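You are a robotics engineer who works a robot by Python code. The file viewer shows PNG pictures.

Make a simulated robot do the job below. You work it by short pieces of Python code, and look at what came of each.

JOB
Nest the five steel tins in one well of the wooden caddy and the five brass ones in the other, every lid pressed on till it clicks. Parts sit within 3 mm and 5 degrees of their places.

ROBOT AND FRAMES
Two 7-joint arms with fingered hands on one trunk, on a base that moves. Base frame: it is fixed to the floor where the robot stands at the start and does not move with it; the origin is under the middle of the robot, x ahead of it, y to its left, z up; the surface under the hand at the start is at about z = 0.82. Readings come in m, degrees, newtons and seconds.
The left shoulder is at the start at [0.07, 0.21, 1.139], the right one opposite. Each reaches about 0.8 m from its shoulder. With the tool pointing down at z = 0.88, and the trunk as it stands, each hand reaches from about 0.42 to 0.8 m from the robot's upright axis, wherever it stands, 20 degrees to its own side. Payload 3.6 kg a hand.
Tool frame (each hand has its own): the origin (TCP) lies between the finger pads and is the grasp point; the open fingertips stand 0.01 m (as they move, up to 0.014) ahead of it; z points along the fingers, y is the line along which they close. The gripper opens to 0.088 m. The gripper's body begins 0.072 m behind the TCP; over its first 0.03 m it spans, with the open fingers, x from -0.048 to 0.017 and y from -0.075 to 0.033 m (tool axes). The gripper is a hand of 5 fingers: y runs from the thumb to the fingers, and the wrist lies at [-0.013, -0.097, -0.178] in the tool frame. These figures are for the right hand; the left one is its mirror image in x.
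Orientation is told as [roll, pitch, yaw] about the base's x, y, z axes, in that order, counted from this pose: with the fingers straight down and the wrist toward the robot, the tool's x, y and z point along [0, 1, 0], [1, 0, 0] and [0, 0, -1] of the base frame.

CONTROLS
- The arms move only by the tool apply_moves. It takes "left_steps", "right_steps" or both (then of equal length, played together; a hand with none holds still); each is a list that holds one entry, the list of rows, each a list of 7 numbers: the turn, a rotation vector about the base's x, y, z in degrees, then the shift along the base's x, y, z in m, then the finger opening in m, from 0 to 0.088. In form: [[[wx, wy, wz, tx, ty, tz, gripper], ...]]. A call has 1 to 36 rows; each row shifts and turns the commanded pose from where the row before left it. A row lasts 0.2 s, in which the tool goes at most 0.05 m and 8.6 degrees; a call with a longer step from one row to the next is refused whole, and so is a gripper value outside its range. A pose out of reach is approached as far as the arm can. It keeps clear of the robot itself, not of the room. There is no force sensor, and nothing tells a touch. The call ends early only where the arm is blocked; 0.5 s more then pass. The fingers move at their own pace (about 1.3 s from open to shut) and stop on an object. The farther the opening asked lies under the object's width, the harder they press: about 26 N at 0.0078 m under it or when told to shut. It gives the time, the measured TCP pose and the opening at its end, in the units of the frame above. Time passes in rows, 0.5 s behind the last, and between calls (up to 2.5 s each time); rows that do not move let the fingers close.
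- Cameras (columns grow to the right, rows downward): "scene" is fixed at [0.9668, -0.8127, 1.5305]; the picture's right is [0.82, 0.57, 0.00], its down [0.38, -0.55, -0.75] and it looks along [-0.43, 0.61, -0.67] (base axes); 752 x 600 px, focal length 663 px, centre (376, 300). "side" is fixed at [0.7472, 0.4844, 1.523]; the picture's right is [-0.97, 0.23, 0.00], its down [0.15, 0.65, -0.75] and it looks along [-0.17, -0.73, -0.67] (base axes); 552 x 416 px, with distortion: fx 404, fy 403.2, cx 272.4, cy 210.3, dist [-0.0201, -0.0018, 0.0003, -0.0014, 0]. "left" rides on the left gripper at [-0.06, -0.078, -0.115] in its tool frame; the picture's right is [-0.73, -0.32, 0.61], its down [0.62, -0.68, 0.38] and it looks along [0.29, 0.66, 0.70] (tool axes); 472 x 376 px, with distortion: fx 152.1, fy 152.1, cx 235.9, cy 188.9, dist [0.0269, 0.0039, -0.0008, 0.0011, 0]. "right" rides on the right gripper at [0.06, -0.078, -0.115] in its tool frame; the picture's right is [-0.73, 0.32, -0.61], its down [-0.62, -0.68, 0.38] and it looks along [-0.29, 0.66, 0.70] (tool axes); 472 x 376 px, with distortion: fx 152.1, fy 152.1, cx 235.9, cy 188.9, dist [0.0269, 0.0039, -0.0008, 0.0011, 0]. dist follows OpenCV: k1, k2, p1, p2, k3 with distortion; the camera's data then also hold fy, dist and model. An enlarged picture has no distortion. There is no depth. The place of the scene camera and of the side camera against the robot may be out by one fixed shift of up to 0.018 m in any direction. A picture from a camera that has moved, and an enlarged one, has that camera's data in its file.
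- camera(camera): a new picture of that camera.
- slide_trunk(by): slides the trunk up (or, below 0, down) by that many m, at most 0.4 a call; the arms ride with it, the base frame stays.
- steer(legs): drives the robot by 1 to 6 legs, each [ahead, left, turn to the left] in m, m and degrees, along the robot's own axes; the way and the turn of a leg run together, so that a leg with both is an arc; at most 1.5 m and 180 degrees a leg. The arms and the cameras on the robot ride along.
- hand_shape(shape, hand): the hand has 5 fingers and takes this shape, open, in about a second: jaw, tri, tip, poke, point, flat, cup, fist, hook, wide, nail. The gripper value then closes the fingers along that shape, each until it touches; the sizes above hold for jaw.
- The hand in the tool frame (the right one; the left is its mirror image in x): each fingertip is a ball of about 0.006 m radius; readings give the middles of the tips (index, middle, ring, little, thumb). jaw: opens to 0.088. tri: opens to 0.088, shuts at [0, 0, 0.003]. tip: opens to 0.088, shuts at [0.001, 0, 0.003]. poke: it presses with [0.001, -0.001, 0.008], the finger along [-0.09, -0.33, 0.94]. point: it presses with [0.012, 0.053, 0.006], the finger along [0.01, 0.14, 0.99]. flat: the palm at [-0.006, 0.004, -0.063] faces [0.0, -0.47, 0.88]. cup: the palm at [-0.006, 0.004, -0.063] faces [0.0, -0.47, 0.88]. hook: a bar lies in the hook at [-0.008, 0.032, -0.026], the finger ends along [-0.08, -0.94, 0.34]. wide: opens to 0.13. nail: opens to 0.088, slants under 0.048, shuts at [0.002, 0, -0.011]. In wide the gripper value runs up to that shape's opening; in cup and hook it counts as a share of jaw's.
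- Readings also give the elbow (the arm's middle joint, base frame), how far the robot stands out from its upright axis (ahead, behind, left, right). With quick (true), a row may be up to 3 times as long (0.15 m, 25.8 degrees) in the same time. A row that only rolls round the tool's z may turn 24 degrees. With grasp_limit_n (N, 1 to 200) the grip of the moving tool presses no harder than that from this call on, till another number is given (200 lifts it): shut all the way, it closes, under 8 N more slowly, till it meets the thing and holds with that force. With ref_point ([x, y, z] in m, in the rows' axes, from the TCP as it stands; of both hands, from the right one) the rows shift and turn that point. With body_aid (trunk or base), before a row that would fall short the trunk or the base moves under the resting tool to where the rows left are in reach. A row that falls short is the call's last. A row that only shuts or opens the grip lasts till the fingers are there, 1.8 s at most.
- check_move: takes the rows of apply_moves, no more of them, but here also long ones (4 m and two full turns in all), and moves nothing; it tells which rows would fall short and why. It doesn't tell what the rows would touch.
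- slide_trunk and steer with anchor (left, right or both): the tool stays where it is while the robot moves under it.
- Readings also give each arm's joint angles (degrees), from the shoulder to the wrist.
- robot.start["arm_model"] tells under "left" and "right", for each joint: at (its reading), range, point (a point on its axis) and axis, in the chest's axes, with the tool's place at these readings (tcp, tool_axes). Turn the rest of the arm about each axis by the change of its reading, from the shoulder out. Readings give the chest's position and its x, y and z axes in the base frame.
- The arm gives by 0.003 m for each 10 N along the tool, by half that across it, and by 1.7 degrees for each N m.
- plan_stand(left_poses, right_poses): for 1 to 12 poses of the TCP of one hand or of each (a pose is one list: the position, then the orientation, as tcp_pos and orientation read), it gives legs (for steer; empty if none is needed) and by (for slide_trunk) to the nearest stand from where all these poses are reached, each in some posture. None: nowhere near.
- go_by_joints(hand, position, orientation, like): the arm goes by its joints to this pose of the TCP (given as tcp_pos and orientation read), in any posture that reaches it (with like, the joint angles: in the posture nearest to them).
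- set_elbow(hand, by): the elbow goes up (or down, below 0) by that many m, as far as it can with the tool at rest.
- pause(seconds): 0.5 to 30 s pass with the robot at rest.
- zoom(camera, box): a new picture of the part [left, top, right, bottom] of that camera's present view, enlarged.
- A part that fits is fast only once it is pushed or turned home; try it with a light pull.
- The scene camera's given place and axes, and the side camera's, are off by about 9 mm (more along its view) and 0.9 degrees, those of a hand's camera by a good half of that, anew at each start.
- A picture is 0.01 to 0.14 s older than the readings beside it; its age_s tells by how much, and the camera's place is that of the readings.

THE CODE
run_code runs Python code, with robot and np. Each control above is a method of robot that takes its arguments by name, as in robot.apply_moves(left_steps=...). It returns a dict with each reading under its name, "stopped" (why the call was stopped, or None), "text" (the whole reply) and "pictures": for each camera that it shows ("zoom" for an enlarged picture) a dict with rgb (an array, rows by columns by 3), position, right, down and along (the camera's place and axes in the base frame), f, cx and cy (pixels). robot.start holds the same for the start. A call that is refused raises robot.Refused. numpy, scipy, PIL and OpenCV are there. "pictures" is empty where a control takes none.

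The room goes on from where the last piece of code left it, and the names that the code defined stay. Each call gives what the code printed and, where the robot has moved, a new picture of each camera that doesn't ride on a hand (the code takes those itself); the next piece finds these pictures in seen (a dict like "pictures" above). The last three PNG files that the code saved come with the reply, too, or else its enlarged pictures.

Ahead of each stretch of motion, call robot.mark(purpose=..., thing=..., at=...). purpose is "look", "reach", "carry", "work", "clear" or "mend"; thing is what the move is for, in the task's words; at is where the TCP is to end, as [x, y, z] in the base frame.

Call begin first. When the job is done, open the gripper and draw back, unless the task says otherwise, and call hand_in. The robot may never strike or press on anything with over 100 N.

Request:
begin()

```text
The code runs in /workdir/runs/start0.
time: 0.0
left_tcp_pos: [0.5496, 0.138, 1.0711]
left_orientation: [-0.1, 0.2, 0.0]
left_width: 0.0877
left_shape: jaw
left_fingertips: [[-0.0042, 0.0497, 0.002], [0.0095, 0.0504, 0.0028], [0.0232, 0.0499, 0.0], [0.0353, 0.048, -0.0153], [-0.0001, -0.05, 0.0007]]
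left_joint angles: [106.4, 43.6, -90.2, 107.5, 71.2, -80.9, 65.5]
left_elbow: [0.3019, 0.3983, 1.2059]
right_tcp_pos: [0.4724, -0.3305, 1.1338]
right_orientation: [-0.1, 0.0, -0.1]
right_width: 0.0877
right_shape: jaw
right_fingertips: [[0.0048, 0.049, 0.002], [-0.009, 0.0501, 0.0026], [-0.0222, 0.0496, 0.0001], [-0.0357, 0.048, -0.0156], [-0.0002, -0.0501, 0.0012]]
right_joint angles: [133.1, 75.6, -105.1, 114.4, -92.5, 81.0, -141.2]
right_elbow: [0.1499, -0.4978, 1.2037]
trunk travel left (down, up): [-0.675, 0.265]
robot x, y, heading: [-0.0006, 0.0024, -0.1]
stands out: [0.614, 0.267, 0.462, 0.569]
chest position: [0.0036, -0.0011, 1.1401]
chest axes: [[1.0, 0.0, -0.0025], [0.0, 1.0, 0.0007], [0.0025, -0.0007, 1.0]]
at 0 s; pictures: scene, side
```

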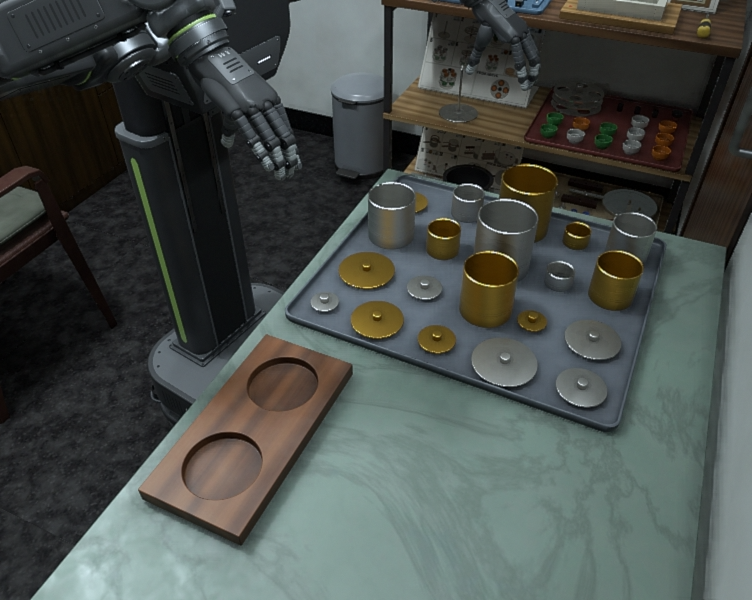

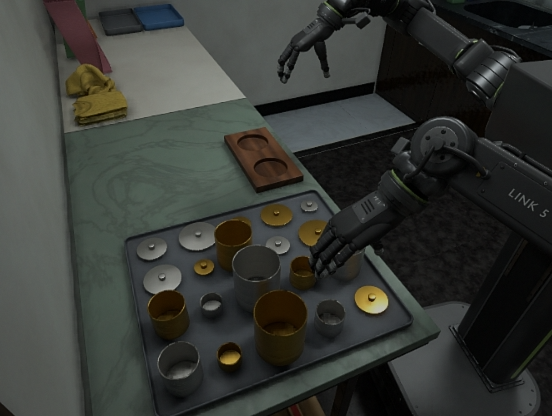

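```python
import numpy as np, json
from PIL import Image
print(robot.start.keys())
for k,v in robot.start['pictures'].items():
    print(k, {a:(b if a!='rgb' else b.shape) for a,b in v.items()})
print(robot.start['arm_model'])
Z={}
def zoom(cam,box,name):
    r=robot.zoom(camera=cam,box=box)
    p=r['pictures']['zoom']
    Z[name]=p
    Image.fromarray(p['rgb']).save(name+'.png')
    print(name,{a:(b if a!='rgb' else b.shape) for a,b in p.items()})
    return p
zoom('scene',[280,140,680,440],'s_tray')
zoom('side',[110,180,420,416],'d_tray')
zoom('scene',[120,320,380,560],'s_caddy')
```

```text
dict_keys(['stopped', 'text', 'time', 'left_tcp_pos', 'left_orientation', 'left_width', 'left_shape', 'left_fingertips', 'left_joint angles', 'left_elbow', 'right_tcp_pos', 'right_orientation', 'right_width', 'right_shape', 'right_fingertips', 'right_joint angles', 'right_elbow', 'trunk travel left (down, up)', 'robot x, y, heading', 'stands out', 'chest position', 'chest axes', 'pictures', 'arm_model'])
scene {'position': array([ 0.9668, -0.8127,  1.5305]), 'right': array([0.8193, 0.5733, 0.    ]), 'down': array([ 0.3821, -0.5461, -0.7455]), 'along': array([-0.4274,  0.6108, -0.6665]), 'f': 663.0, 'cx': 376.0, 'cy': 300.0, 'age_s': 0.066, 'rgb': (600, 752, 3)}
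right {'position': array([ 0.3951, -0.2711,  1.2481]), 'right': array([ 0.3242, -0.7264,  0.606 ]), 'down': array([-0.6812, -0.6237, -0.3831]), 'along': array([ 0.6563, -0.2887, -0.6972]), 'f': 152.1, 'cx': 235.9, 'cy': 188.9, 'fy': 152.1, 'dist': array([ 0.0269,  0.0039, -0.0008,  0.0011,  0.    ]), 'model': 'radial', 'age_s': 0.036, 'rgb': (376, 472, 3)}
left {'position': array([0.4708, 0.0793, 1.1867]), 'right': array([-0.3223, -0.7259, -0.6076]), 'down': array([-0.6826,  0.6228, -0.3822]), 'along': array([ 0.6559,  0.2916, -0.6963]), 'f': 152.1, 'cx': 235.9, 'cy': 188.9, 'fy': 152.1, 'dist': array([ 0.0269,  0.0039, -0.0008,  0.0011,  0.    ]), 'model': 'radial', 'age_s': 0.043, 'rgb': (376, 472, 3)}
side {'position': array([0.7472, 0.4844, 1.523 ]), 'right': array([-0.9735,  0.2288,  0.    ]), 'down': array([ 0.1523,  0.6479, -0.7463]), 'along': array([-0.1708, -0.7265, -0.6656]), 'f': 404.0, 'cx': 272.4, 'cy': 210.3, 'fy': 403.2, 'dist': array([-0.0201, -0.0018,  0.0003, -0.0014,  0.    ]), 'model': 'radial', 'age_s': 0.082, 'rgb': (416, 552, 3)}
{'left': {'at': [106.43, 43.58, -90.2, 107.49, 71.23, -80.94, 65.5], 'range': [[-66.0, 170.0], [-23.0, 147.0], [-147.0, 147.0], [2.0, 144.0], [-164.0, 164.0], [-81.0, 81.0], [-172.0, 172.0]], 'point': [[0.0671, 0.1431, 0.0002], [0.0671, 0.211, 0.0002], [0.131, 0.2745, 0.0192], [0.2993, 0.4015, 0.0691], [0.3638, 0.3306, 0.088], [0.4474, 0.1528, 0.1123], [0.4807, 0.1528, 0.0685]], 'axis': [[0.0, -1.0, 0.0007], [-0.2853, 0.0006, 0.9584], [-0.6943, -0.6895, -0.2062], [0.283, 0.0019, -0.9591], [-0.4225, 0.898, -0.1229], [-0.7242, -0.416, -0.55], [-0.6047, -0.0001, 0.7964]], 'slides': [False, False, False, False, False, False, False], 'tcp': [0.545, 0.1402, -0.0651], 'tool_axes': [[-0.0012, 1.0, -0.0008], [1.0, 0.0012, 0.0037],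 [0.0037, -0.0008, -1.0]]}, 'right': {'at': [133.12, 75.64, -105.08, 114.43, -92.47, 80.98, -141.22], 'range': [[-66.0, 170.0], [-23.0, 147.0], [-147.0, 147.0], [2.0, 144.0], [-164.0, 164.0], [-81.0, 81.0], [-172.0, 172.0]], 'point': [[0.0671, -0.1416, 0.0004], [0.0671, -0.2095, 0.0005], [0.0837, -0.2987, 0.0162], [0.1475, -0.4997, 0.066], [0.2286, -0.4648, 0.1077], [0.3688, -0.3422, 0.1751], [0.402, -0.3423, 0.1313]], 'axis': [[0.0, -1.0, 0.0007], [0.6854, -0.0005, -0.7281], [0.1806, -0.9686, 0.1707], [-0.4783, 0.0651, 0.8758], [0.7077, 0.619, 0.3405], [-0.4988, 0.7792, -0.3796], [0.6051, -0.0005, -0.7962]], 'slides': [False, False, False, False, False, False, False], 'tcp': [0.4664, -0.3297, -0.0023], 'tool_axes': [[-0.0002, 1.0, -0.0007], [1.0, 0.0002, 0.0041], [0.0041, -0.0007, -1.0]]}}
s_tray {'position': array([ 0.9668, -0.8127,  1.5305]), 'right': array([0.8193, 0.5733, 0.    ]), 'down': array([ 0.3821, -0.5461, -0.7455]), 'along': array([-0.4274,  0.6108, -0.6665]), 'f': 1246.5, 'cx': 180.5, 'cy': 318.8, 'age_s': 0.066, 'rgb': (600, 752, 3)}
d_tray {'position': array([0.7472, 0.4844, 1.523 ]), 'right': array([-0.9735,  0.2288,  0.    ]), 'down': array([ 0.1523,  0.6479, -0.7463]), 'along': array([-0.1708, -0.7265, -0.6656]), 'f': 706.7, 'cx': 288.3, 'cy': 53.3, 'age_s': 0.082, 'rgb': (417, 552, 3)}
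s_caddy {'position': array([ 0.9668, -0.8127,  1.5305]), 'right': array([0.8193, 0.5733, 0.    ]), 'down': array([ 0.3821, -0.5461, -0.7455]), 'along': array([-0.4274,  0.6108, -0.6665]), 'f': 1657.6, 'cx': 691.0, 'cy': -50.0, 'age_s': 0.066, 'rgb': (600, 752, 3)}
at 0 s; pictures: s_tray.png, d_tray.png, s_caddy.png
```

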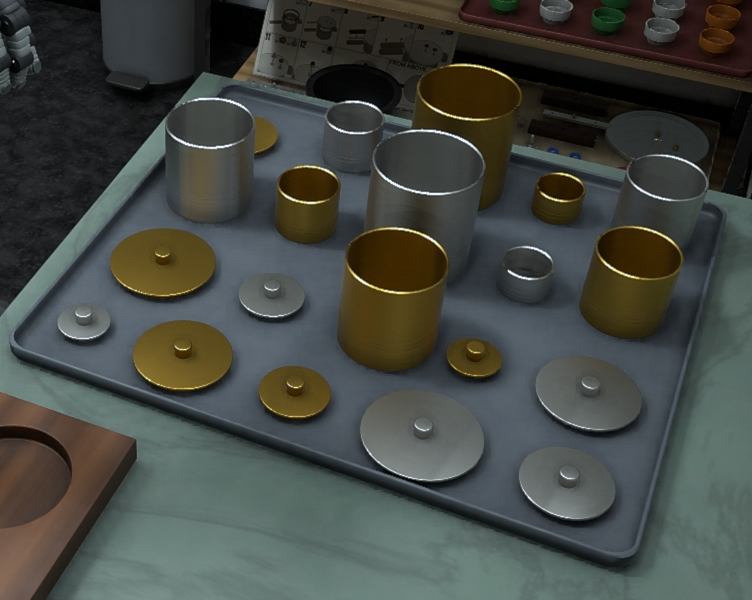

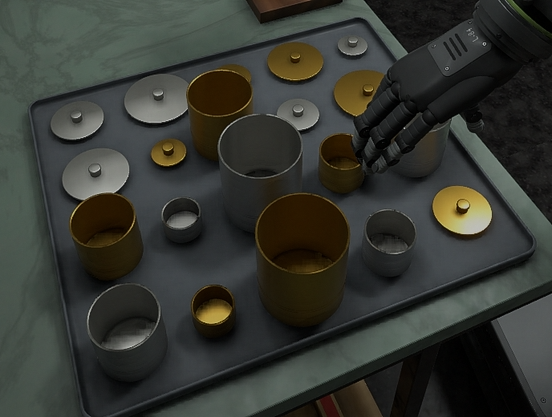

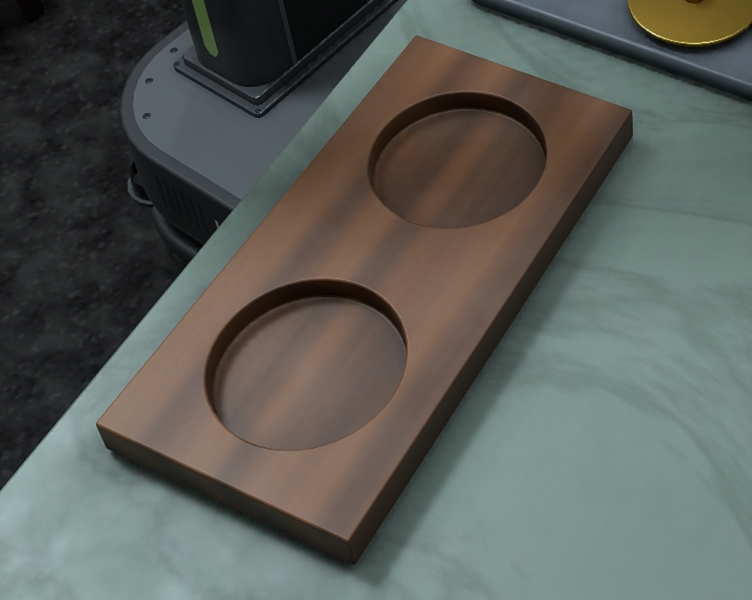

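```python
for c in ['left','right']:
    p=robot.camera(camera=c)['pictures'][c]
    Z[c+'0']=p
    Image.fromarray(p['rgb']).resize((944,752),Image.LANCZOS).save(c+'0.png')
zoom('scene',[290,230,416,330],'s_a')
```

```text
s_a {'position': array([ 0.9668, -0.8127,  1.5305]), 'right': array([0.8193, 0.5733, 0.    ]), 'down': array([ 0.3821, -0.5461, -0.7455]), 'along': array([-0.4274,  0.6108, -0.6665]), 'f': 3957.1, 'cx': 513.3, 'cy': 419.4, 'age_s': 0.066, 'rgb': (600, 752, 3)}
at 0 s; pictures: left0.png, right0.png, s_a.png
```

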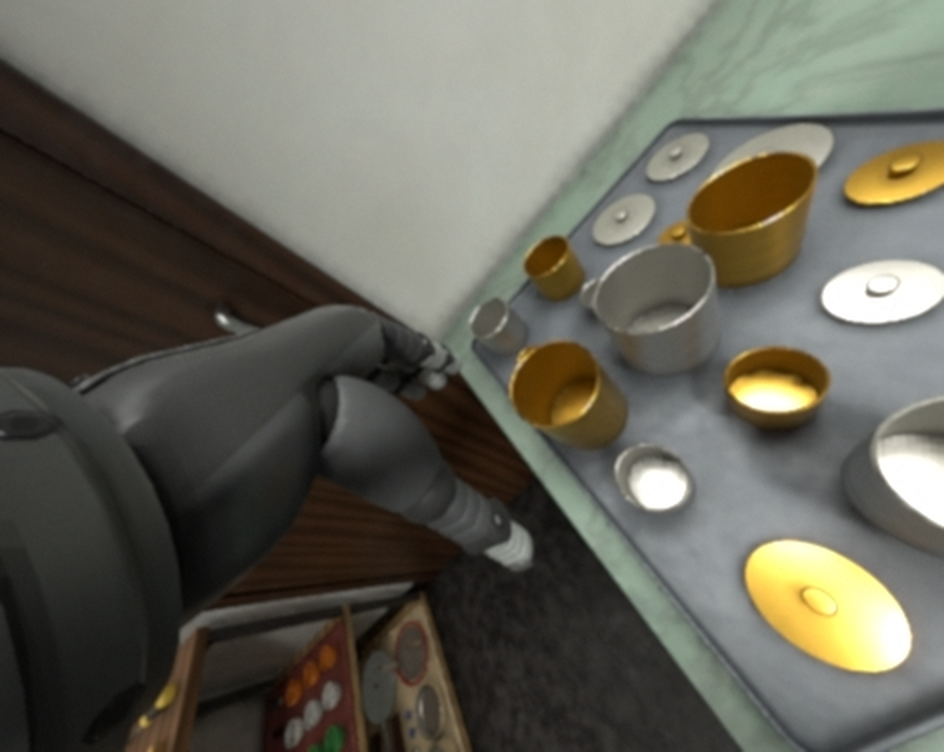

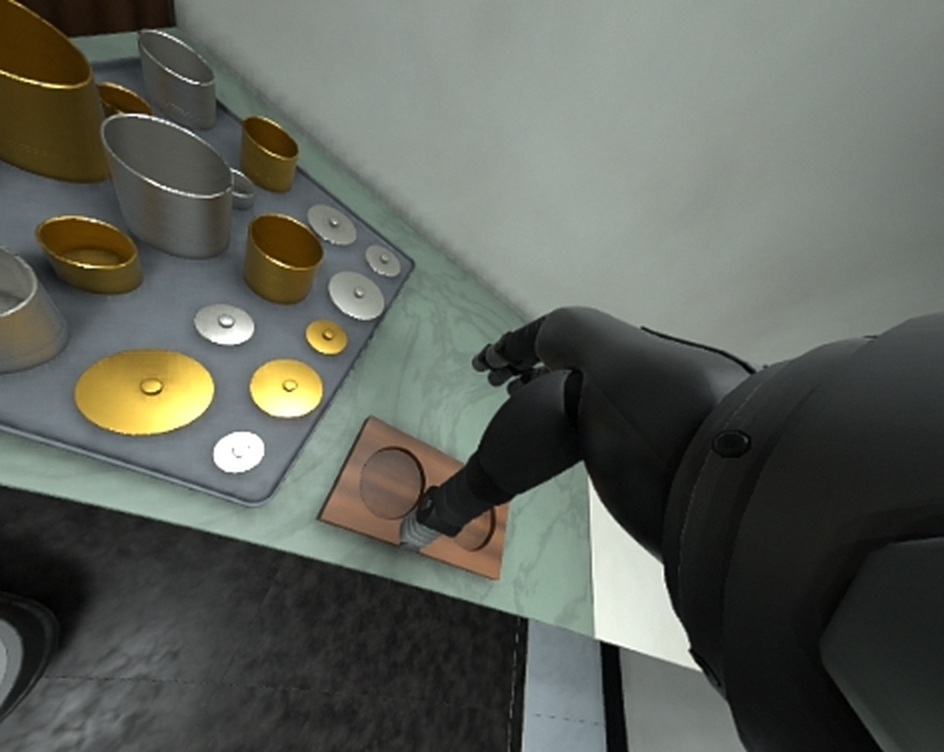

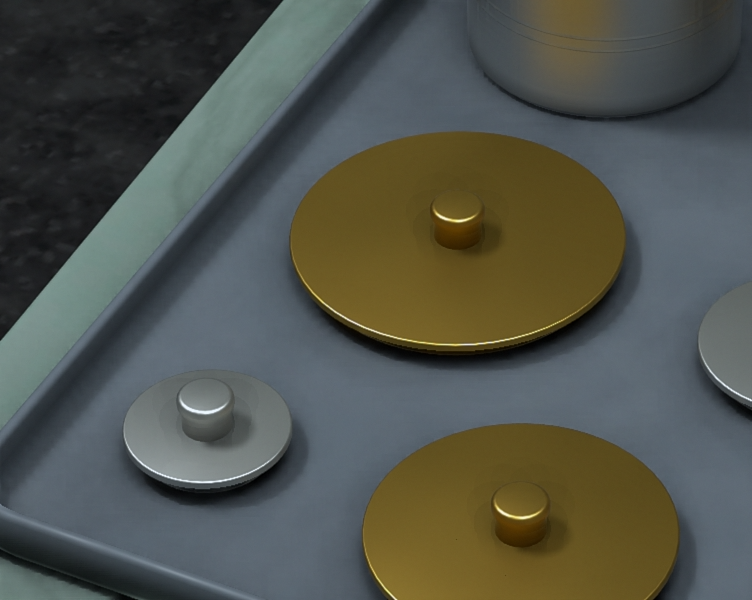

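```python
import cv2, pickle
SZ={'scene':(752,600),'side':(552,416),'left':(472,376),'right':(472,376)}
BASE={k:robot.start['pictures'][k] for k in SZ}
def mosaic(cam,box,s=6.0,zs=None):
    """virtual pinhole picture of box (in undistorted pixel coords) at scale s"""
    W,H=SZ[cam]; b=BASE[cam]
    zs=zs or s
    tw,th=W/zs,H/zs
    l,t,r,bt=box
    f=b['f']*s; cx=(b['cx']-l)*s; cy=(b['cy']-t)*s
    ow,oh=int((r-l)*s),int((bt-t)*s)
    acc=np.zeros((oh,ow,3),np.float32); wt=np.zeros((oh,ow),np.float32)
    nx=max(1,int(np.ceil((r-l-tw)/(tw*0.9)))+1); ny=max(1,int(np.ceil((bt-t-th)/(th*0.9)))+1)
    xs=np.linspace(l,max(l,r-tw),nx); ys=np.linspace(t,max(t,bt-th),ny)
    for y in ys:
        for x in xs:
            x=min(max(x,0),W-tw); y=min(max(y,0),H-th)
            bx=[int(round(x)),int(round(y)),min(W,int(round(x+tw))),min(H,int(round(y+th)))]
            p=robot.zoom(camera=cam,box=bx)['pictures']['zoom']
            k=f/p['f']
            # pixel centres at +0.5
            M=np.array([[k,0,cx-k*p['cx']+0.5*k-0.5],[0,k,cy-k*p['cy']+0.5*k-0.5]])
            h,w=p['rgb'].shape[:2]
            ww=np.minimum.outer(np.minimum(np.arange(h),np.arange(h)[::-1]),np.minimum(np.arange(w),np.arange(w)[::-1])).astype(np.float32)
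            ww=np.clip(ww-1,0,25)
            a=cv2.warpAffine(p['rgb'].astype(np.float32),M,(ow,oh),flags=cv2.INTER_CUBIC)
            w2=cv2.warpAffine(ww,M,(ow,oh))
            acc+=a*w2[...,None]; wt+=w2
    img=np.clip(acc/np.maximum(wt,1e-6)[...,None],0,255).astype(np.uint8)
    return dict(rgb=img,position=p['position'],right=p['right'],down=p['down'],along=p['along'],f=f,cx=cx,cy=cy,cam=cam)
import time
t0=time.time()
M={}
M['scene']=mosaic('scene',[130,140,680,550],6)
print(time.time()-t0)
M['side']=mosaic('side',[110,120,430,416],6)
print(time.time()-t0)
Image.fromarray(M['scene']['rgb']).save('m_scene.png')
Image.fromarray(M['side']['rgb']).save('m_side.png')
print(M['scene']['rgb'].shape,M['side']['rgb'].shape)
```

```text
50.7432918548584
80.04770040512085
(2460, 3300, 3) (1776, 1920, 3)
at 0 s; pictures: m_side.png
```

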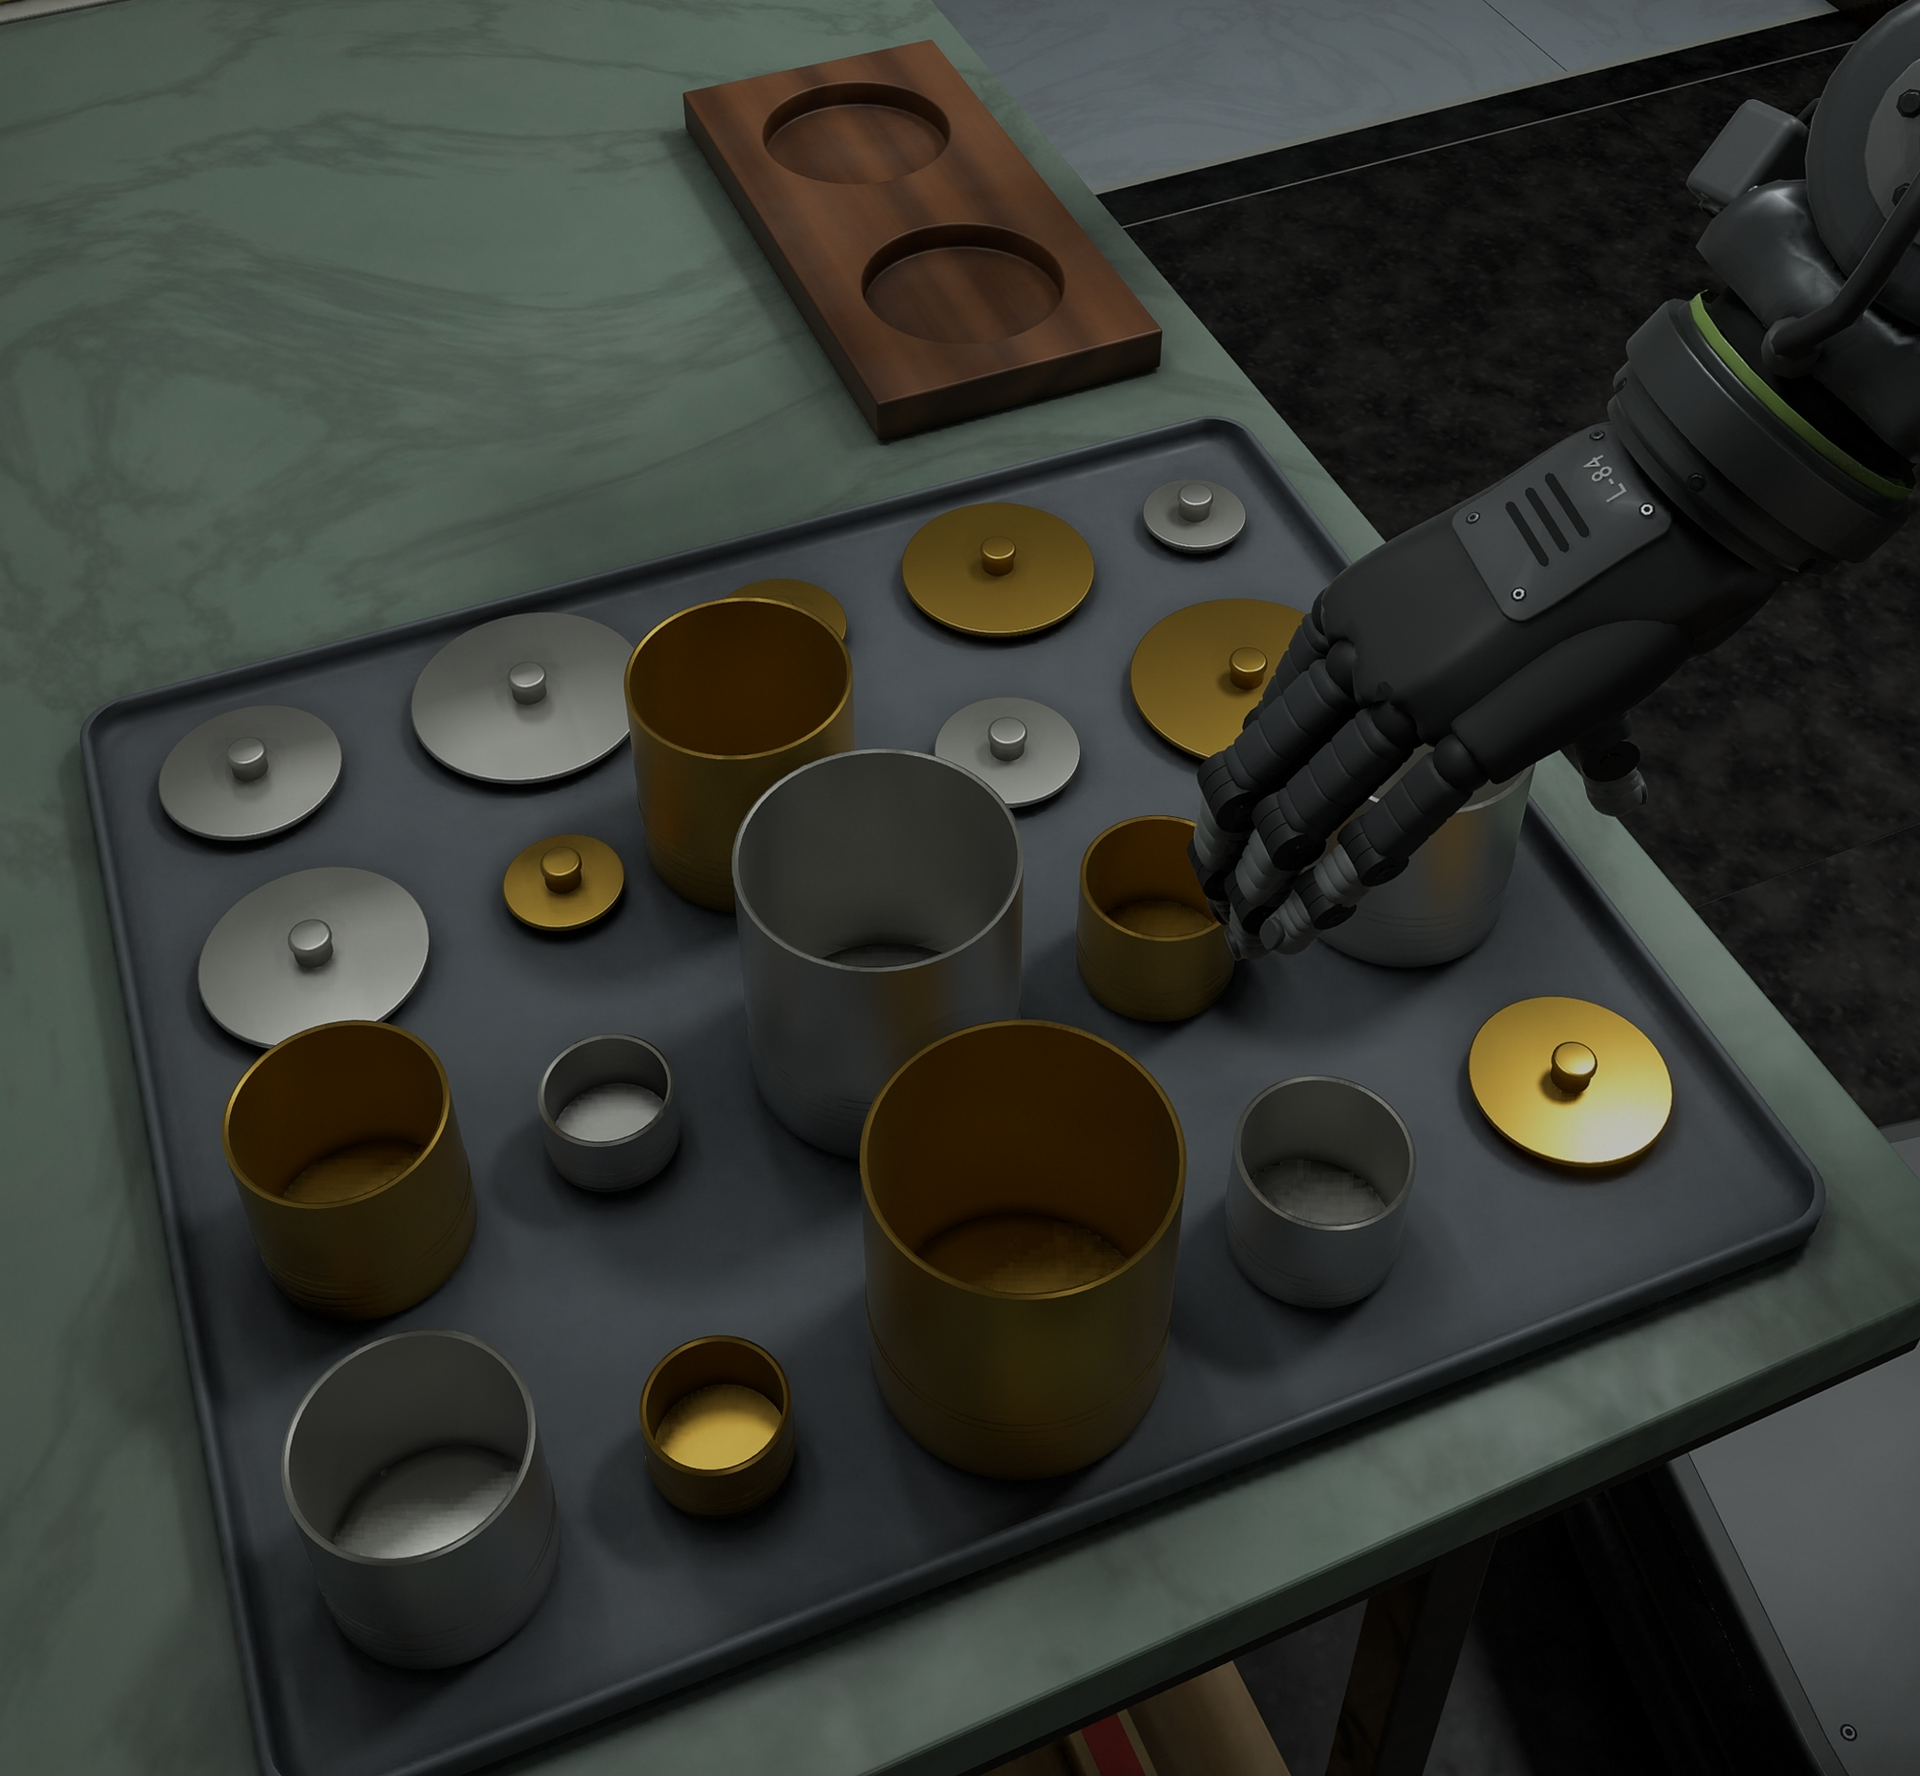

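```python
Image.fromarray(M['scene']['rgb'][100:1850,850:3300]).save('m_scene_crop.png')
M['left']=mosaic('left',[228,50,472,376],5)
M['right']=mosaic('right',[0,0,270,300],5)
Image.fromarray(M['left']['rgb']).save('m_left.png')
Image.fromarray(M['right']['rgb']).save('m_right.png')
pickle.dump(M,open('M0.pkl','wb'))
for k in M: print(k,{a:b for a,b in M[k].items() if a!='rgb'})
```

```text
scene {'position': array([ 0.9668, -0.8127,  1.5305]), 'right': array([0.8193, 0.5733, 0.    ]), 'down': array([ 0.3821, -0.5461, -0.7455]), 'along': array([-0.4274,  0.6108, -0.6665]), 'f': 3978.0, 'cx': 1476.0, 'cy': 960.0, 'cam': 'scene'}
side {'position': array([0.7472, 0.4844, 1.523 ]), 'right': array([-0.9735,  0.2288,  0.    ]), 'down': array([ 0.1523,  0.6479, -0.7463]), 'along': array([-0.1708, -0.7265, -0.6656]), 'f': 2424.0, 'cx': 974.3999999999999, 'cy': 541.8000000000001, 'cam': 'side'}
left {'position': array([0.4708, 0.0793, 1.1867]), 'right': array([-0.3223, -0.7259, -0.6076]), 'down': array([-0.6826,  0.6228, -0.3822]), 'along': array([ 0.6559,  0.2916, -0.6963]), 'f': 760.5, 'cx': 39.50000000000003, 'cy': 694.5, 'cam': 'left'}
right {'position': array([ 0.3951, -0.2711,  1.2481]), 'right': array([ 0.3242, -0.7264,  0.606 ]), 'down': array([-0.6812, -0.6237, -0.3831]), 'along': array([ 0.6563, -0.2887, -0.6972]), 'f': 760.5, 'cx': 1179.5, 'cy': 944.5, 'cam': 'right'}
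at 0 s; pictures: m_left.png, m_right.png
```

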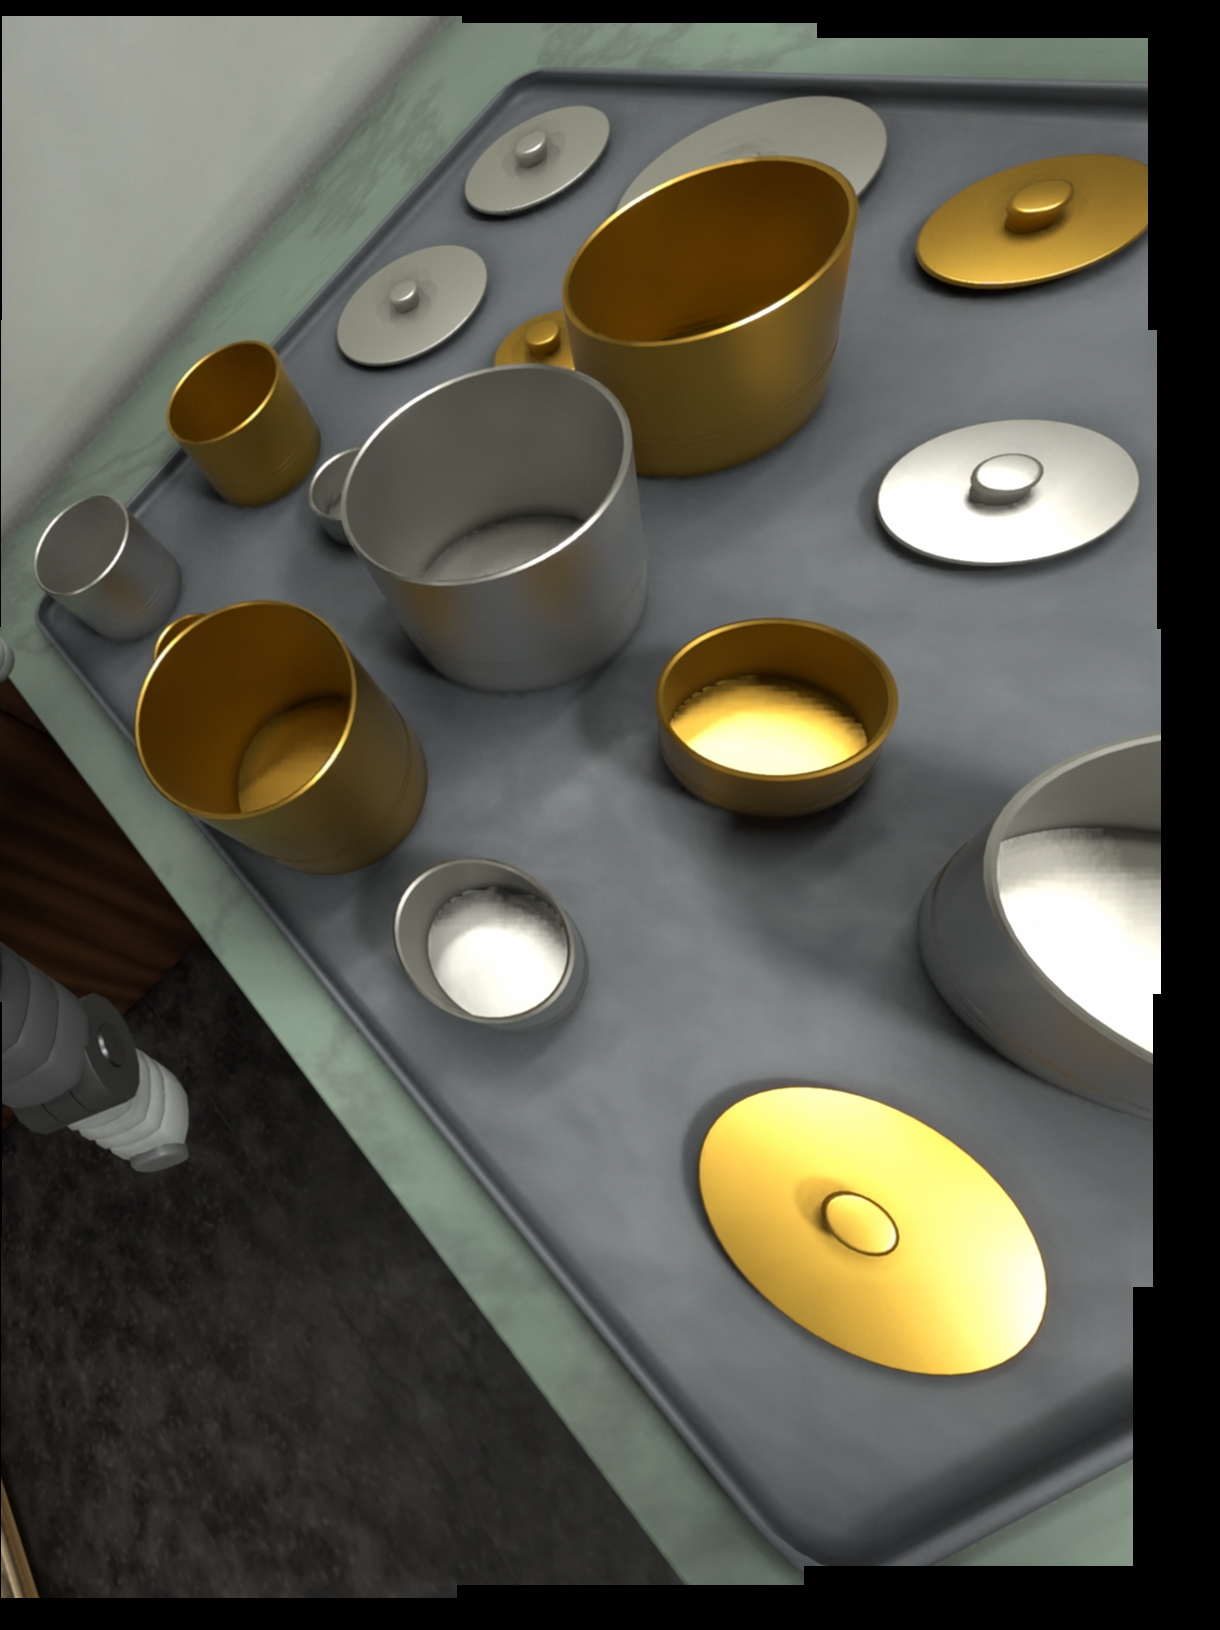

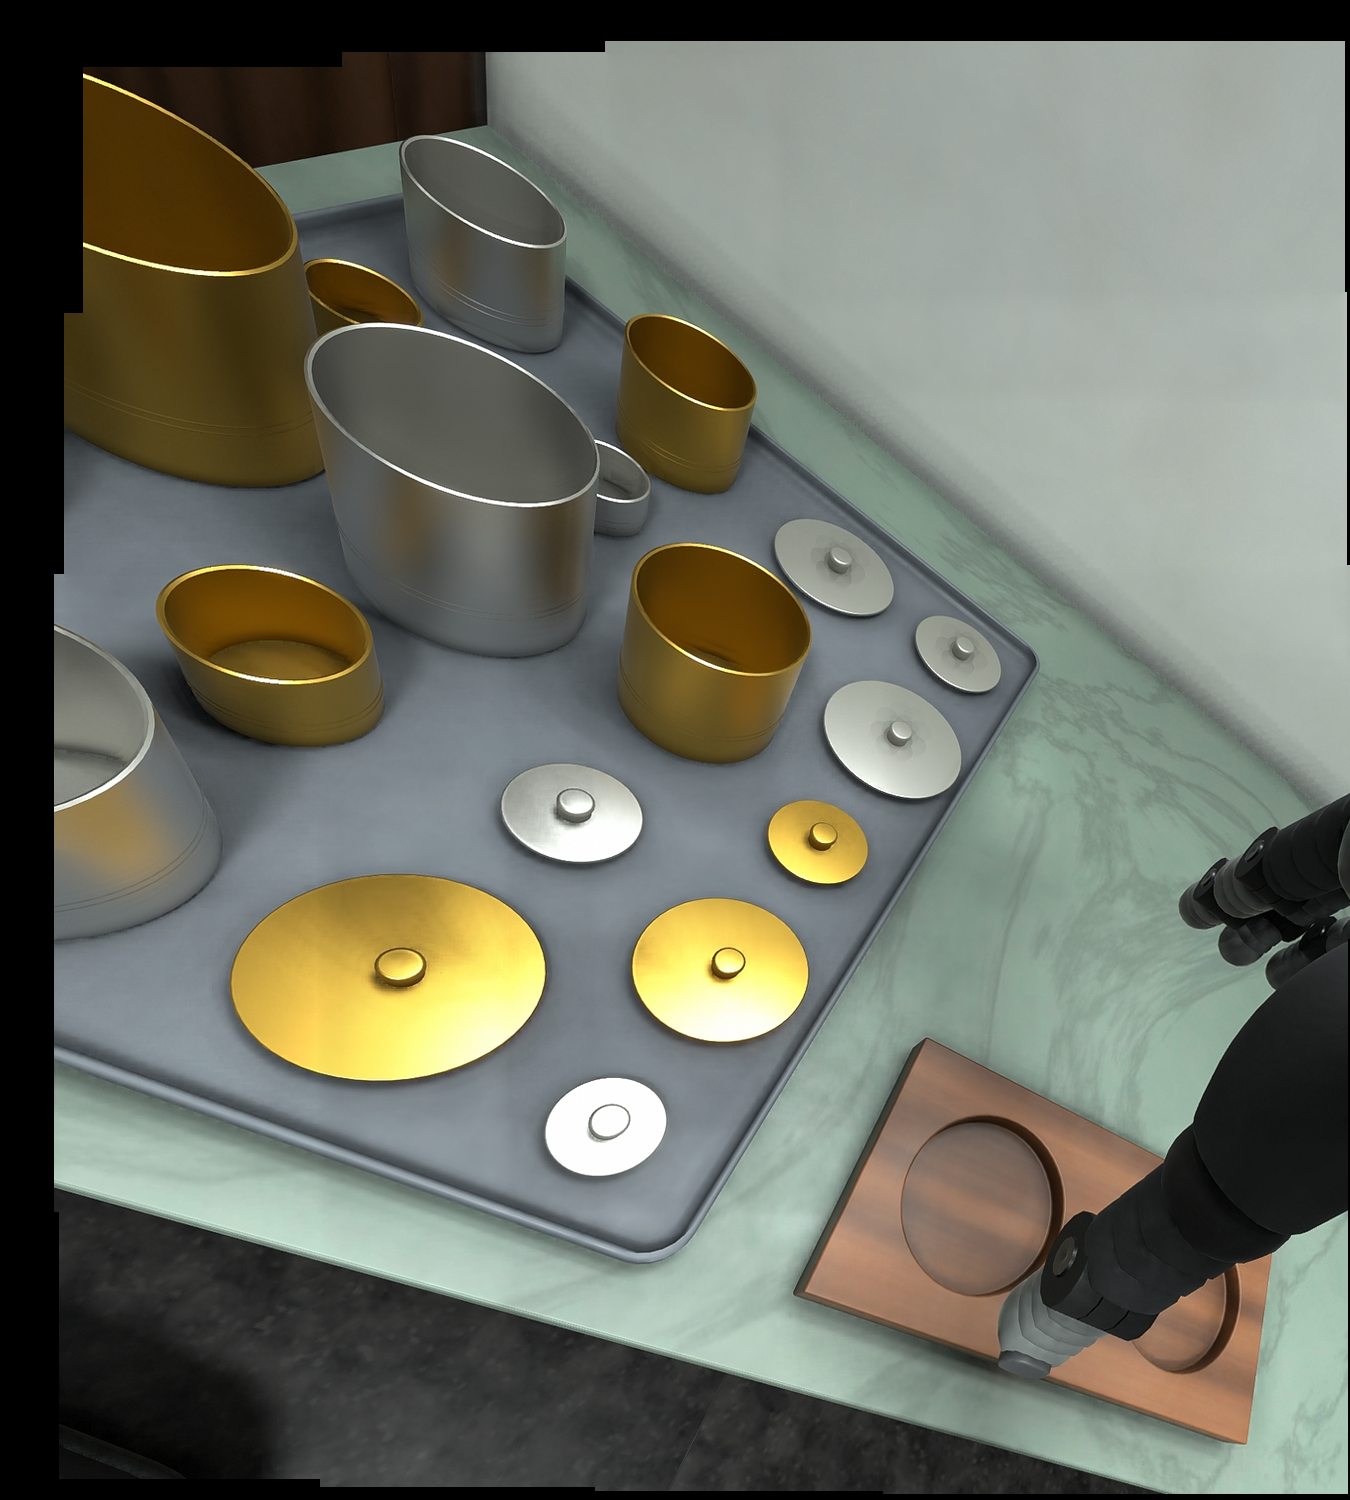

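View /workdir/runs/start0/m_scene_crop.png

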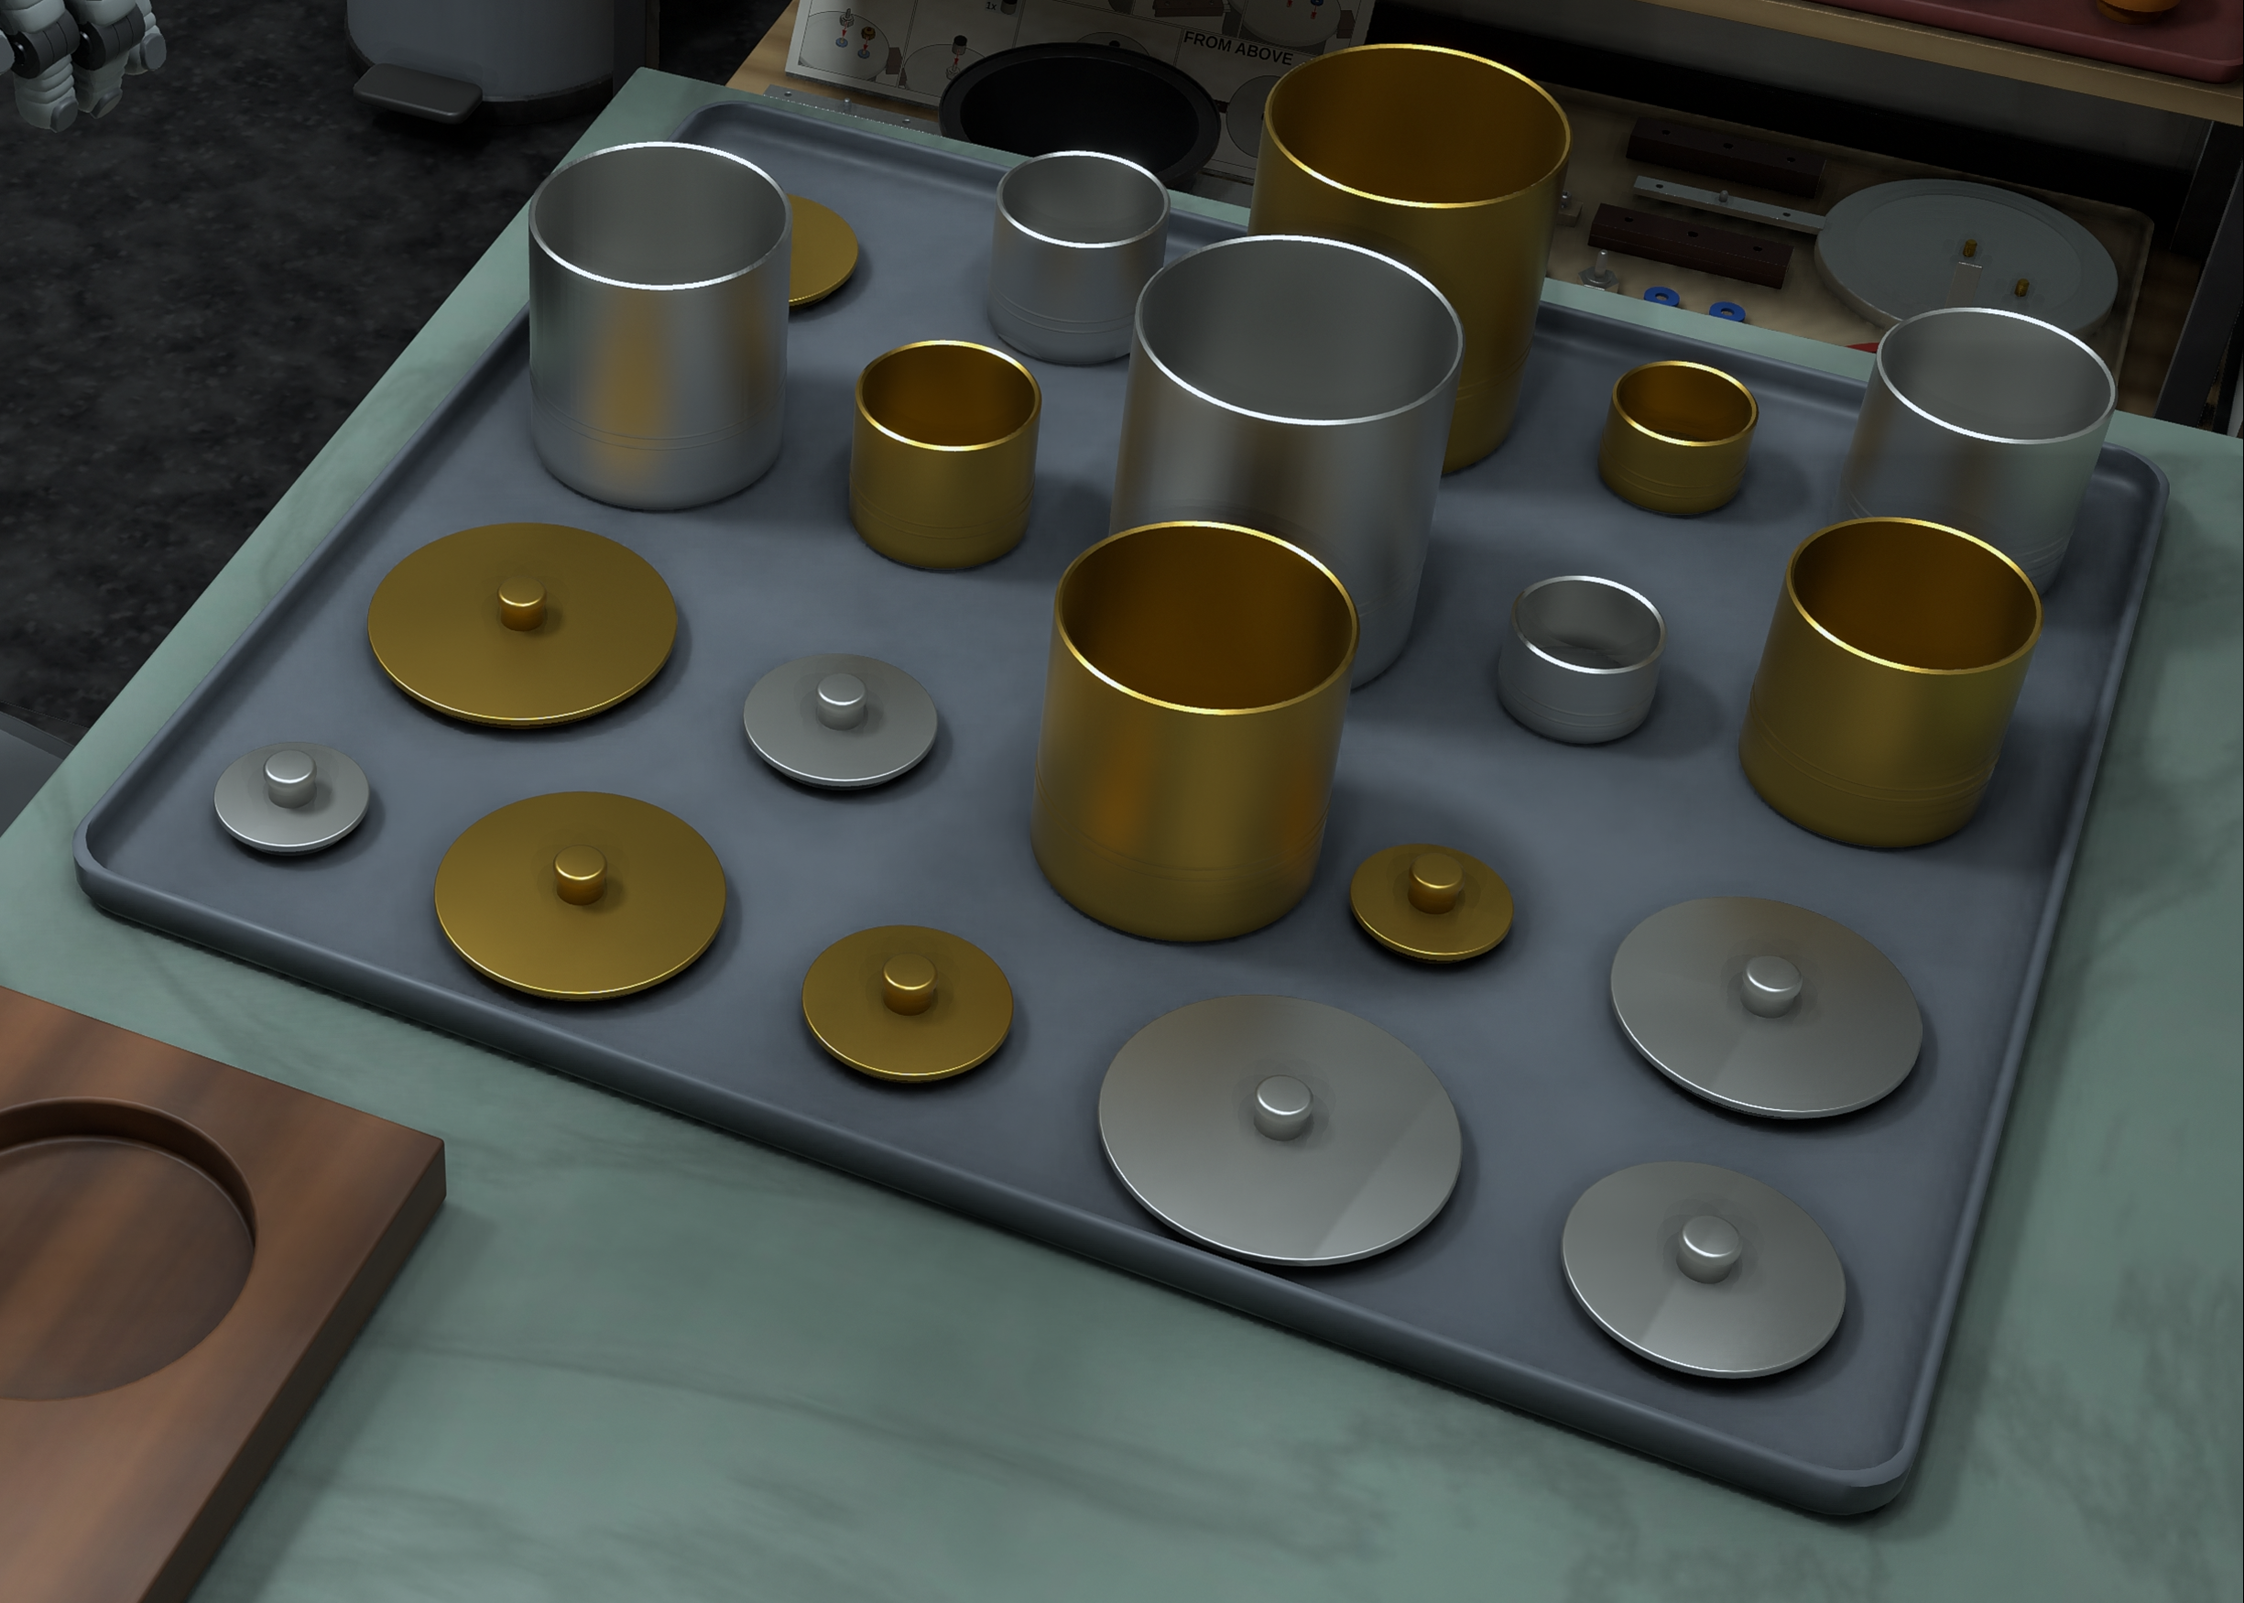

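```python
from scipy.optimize import least_squares
from scipy.spatial.transform import Rotation as Rot
k=2450/2274
obs={'scene':{n:(u*k+850,v*k+100) for n,(u,v) in dict(sL1=(294,776),bL5=(529,601),sL2=(852,697),bL4=(588,873),bL2=(921,984),sL5=(1301,1109),bL1=(1456,882),sL4=(1796,986),sL3=(1733,1251),s4=(669,218),b2=(961,400),s2=(1097,201),b5=(1435,127),s5=(1316,334),b4=(1223,625),b1=(1707,408),s1=(1609,632),s3=(2023,380),b3=(1939,602),c1=(449,1155)).items()},
'side':dict(sL1=(1196,495),bL4=(998,549),bL5=(1247,660),sL2=(1007,731),sL5=(527,675),sL3=(247,751),sL4=(310,936),bL1=(561,861),bL3=(1574,1060),b4=(738,678),s5=(877,860),b2=(1152,878),b5=(1023,1159),s2=(1324,1152),b1=(715,1405),s1=(606,1089),b3=(336,1113),s3=(409,1448),c1=(877,404),c2=(1161,330),c3=(932,40),c4=(684,94),w1=(963,283),w2=(856,133)),
'left':dict(sL3=(531,144),sL4=(405,291),bL1=(543,331),bL2=(1042,197),sL2=(1007,472),bL3=(862,1223),b4=(711,251),s5=(488,474),b2=(778,700),b5=(247,710),s2=(484,941),b3=(224,392),s3=(83,546)),
'right':dict(sL4=(840,557),sL3=(963,646),sL5=(900,732),bL2=(823,834),sL2=(576,802),bL4=(729,962),bL5=(402,965),sL1=(610,1121),s3=(483,191),b3=(691,362),s5=(452,415),b4=(721,610),b2=(264,625),c1=(925,1038),c2=(806,1295),c3=(1246,1443),w1=(982,1205))}
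zc=Z['s_caddy']
for n,(u,v) in dict(c2=(417,36),c3=(97,424),c4=(349,541),w1=(457,159),w2=(306,364)).items():
    obs['scene'][n]=((u-zc['cx'])/zc['f']*M['scene']['f']+M['scene']['cx'],(v-zc['cy'])/zc['f']*M['scene']['f']+M['scene']['cy'])
def camR(p):
    R=np.array([p['right'],p['down'],p['along']]); U,_,V=np.linalg.svd(R); return U@V
def corr(p,d):
    """d: rotvec (cam axes, rad), shift (cam axes)"""
    R=camR(p); q=dict(p)
    q['R']=Rot.from_rotvec(d[:3]).as_matrix()@R
    q['C']=np.array(p['position'])+R.T@d[3:6]
    return q
def proj(q,X):
    Y=(np.asarray(X)-q['C'])@q['R'].T
    return np.stack([q['cx']+q['f']*Y[...,0]/Y[...,2],q['cy']+q['f']*Y[...,1]/Y[...,2]],-1)
def ray(q,uv):
    uv=np.asarray(uv,float)
    d=np.stack([(uv[...,0]-q['cx'])/q['f'],(uv[...,1]-q['cy'])/q['f'],np.ones(uv.shape[:-1])],-1)@q['R']
    return d/np.linalg.norm(d,axis=-1,keepdims=True)
def onz(q,uv,z):
    d=ray(q,uv); t=(z-q['C'][2])/d[...,2]
    return q['C']+d*t[...,None]
cams=['scene','side','left','right']
names=sorted({n for c in obs for n in obs[c]})
X0=[]
for n in names:
    c=[c for c in cams if n in obs[c]][0]
    X0.append(onz(corr(M[c],np.zeros(6)),np.array(obs[c][n]),0.85))
X0=np.array(X0)
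def res(x):
    D=x[:24].reshape(4,6); X=x[24:].reshape(-1,3); r=[]
    for i,c in enumerate(cams):
        q=corr(M[c],D[i])
        for n,uv in obs[c].items():
            sg={'scene':2,'side':2,'left':4,'right':4}[c]*(1 if 'L' in n or n[0]=='c' else 3)
            r+=list((proj(q,X[names.index(n)])-uv)/sg)
        s=1 if i<2 else 0.55
        r+=list(D[i,:3]/np.radians(0.6*s))+list(D[i,3:]/(np.array([.006,.006,.009])*s*(1.5 if i<2 else 1)))
    L=[j for j,n in enumerate(names) if 'L' in n]
    r+=list((X[L,2]-X[L,2].mean())/0.0003)
    r.append((X[names.index('s4'),2]-X[names.index('b4'),2])/0.002)
    return np.array(r)
sol=least_squares(res,np.r_[np.zeros(24),X0.ravel()],loss='soft_l1')
np.set_printoptions(precision=4,suppress=True,linewidth=160)
D=sol.x[:24].reshape(4,6); P0=dict(zip(names,sol.x[24:].reshape(-1,3)))
print(sol.cost); print(np.c_[np.degrees(D[:,:3]),D[:,3:]*1000])
for n in names: print(n,P0[n])
```

```text
8.503074519614099
[[ 0.4217 -0.2675 -0.7407  1.1231  5.5133  9.8679]
 [ 0.4846 -0.2042 -0.2201  5.1377  7.6936  4.779 ]
 [ 0.2601  0.0281  0.0405 -0.1823 -0.6099  3.1126]
 [ 0.0047 -0.1026  0.1095  1.5005  0.1901 -7.4049]]
b1 [0.7335 0.1267 0.8563]
b2 [ 0.5568 -0.018   0.875 ]
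b3 [0.8306 0.0263 0.893 ]
b4 [ 0.6842 -0.1099  0.9112]
b5 [0.6388 0.1134 0.9286]
bL1 [ 0.7545 -0.0973  0.8469]
bL2 [ 0.6566 -0.2088  0.8469]
bL3 [0.4375 0.0673 0.8469]
bL4 [ 0.5624 -0.222   0.8468]
bL5 [ 0.484  -0.1371  0.8468]
c1 [ 0.591  -0.3247  0.8473]
c2 [ 0.4553 -0.3468  0.847 ]
c3 [ 0.4997 -0.6196  0.8463]
c4 [ 0.6359 -0.5971  0.8465]
s1 [0.7506 0.0104 0.8566]
s2 [0.5388 0.0985 0.8748]
s3 [0.8164 0.1393 0.8923]
s4 [ 0.4619 -0.031   0.9112]
s5 [ 0.6562 -0.0026  0.9288]
sL1 [ 0.474  -0.2349  0.8468]
sL2 [ 0.5836 -0.1219  0.8469]
sL3 [ 0.8626 -0.1785  0.8469]
sL4 [ 0.8429 -0.0843  0.8468]
sL5 [ 0.7568 -0.194   0.8469]
w1 [ 0.5335 -0.4039  0.8459]
w2 [ 0.5566 -0.5417  0.8457]
at 0 s; pictures: none, as the robot has not moved
```

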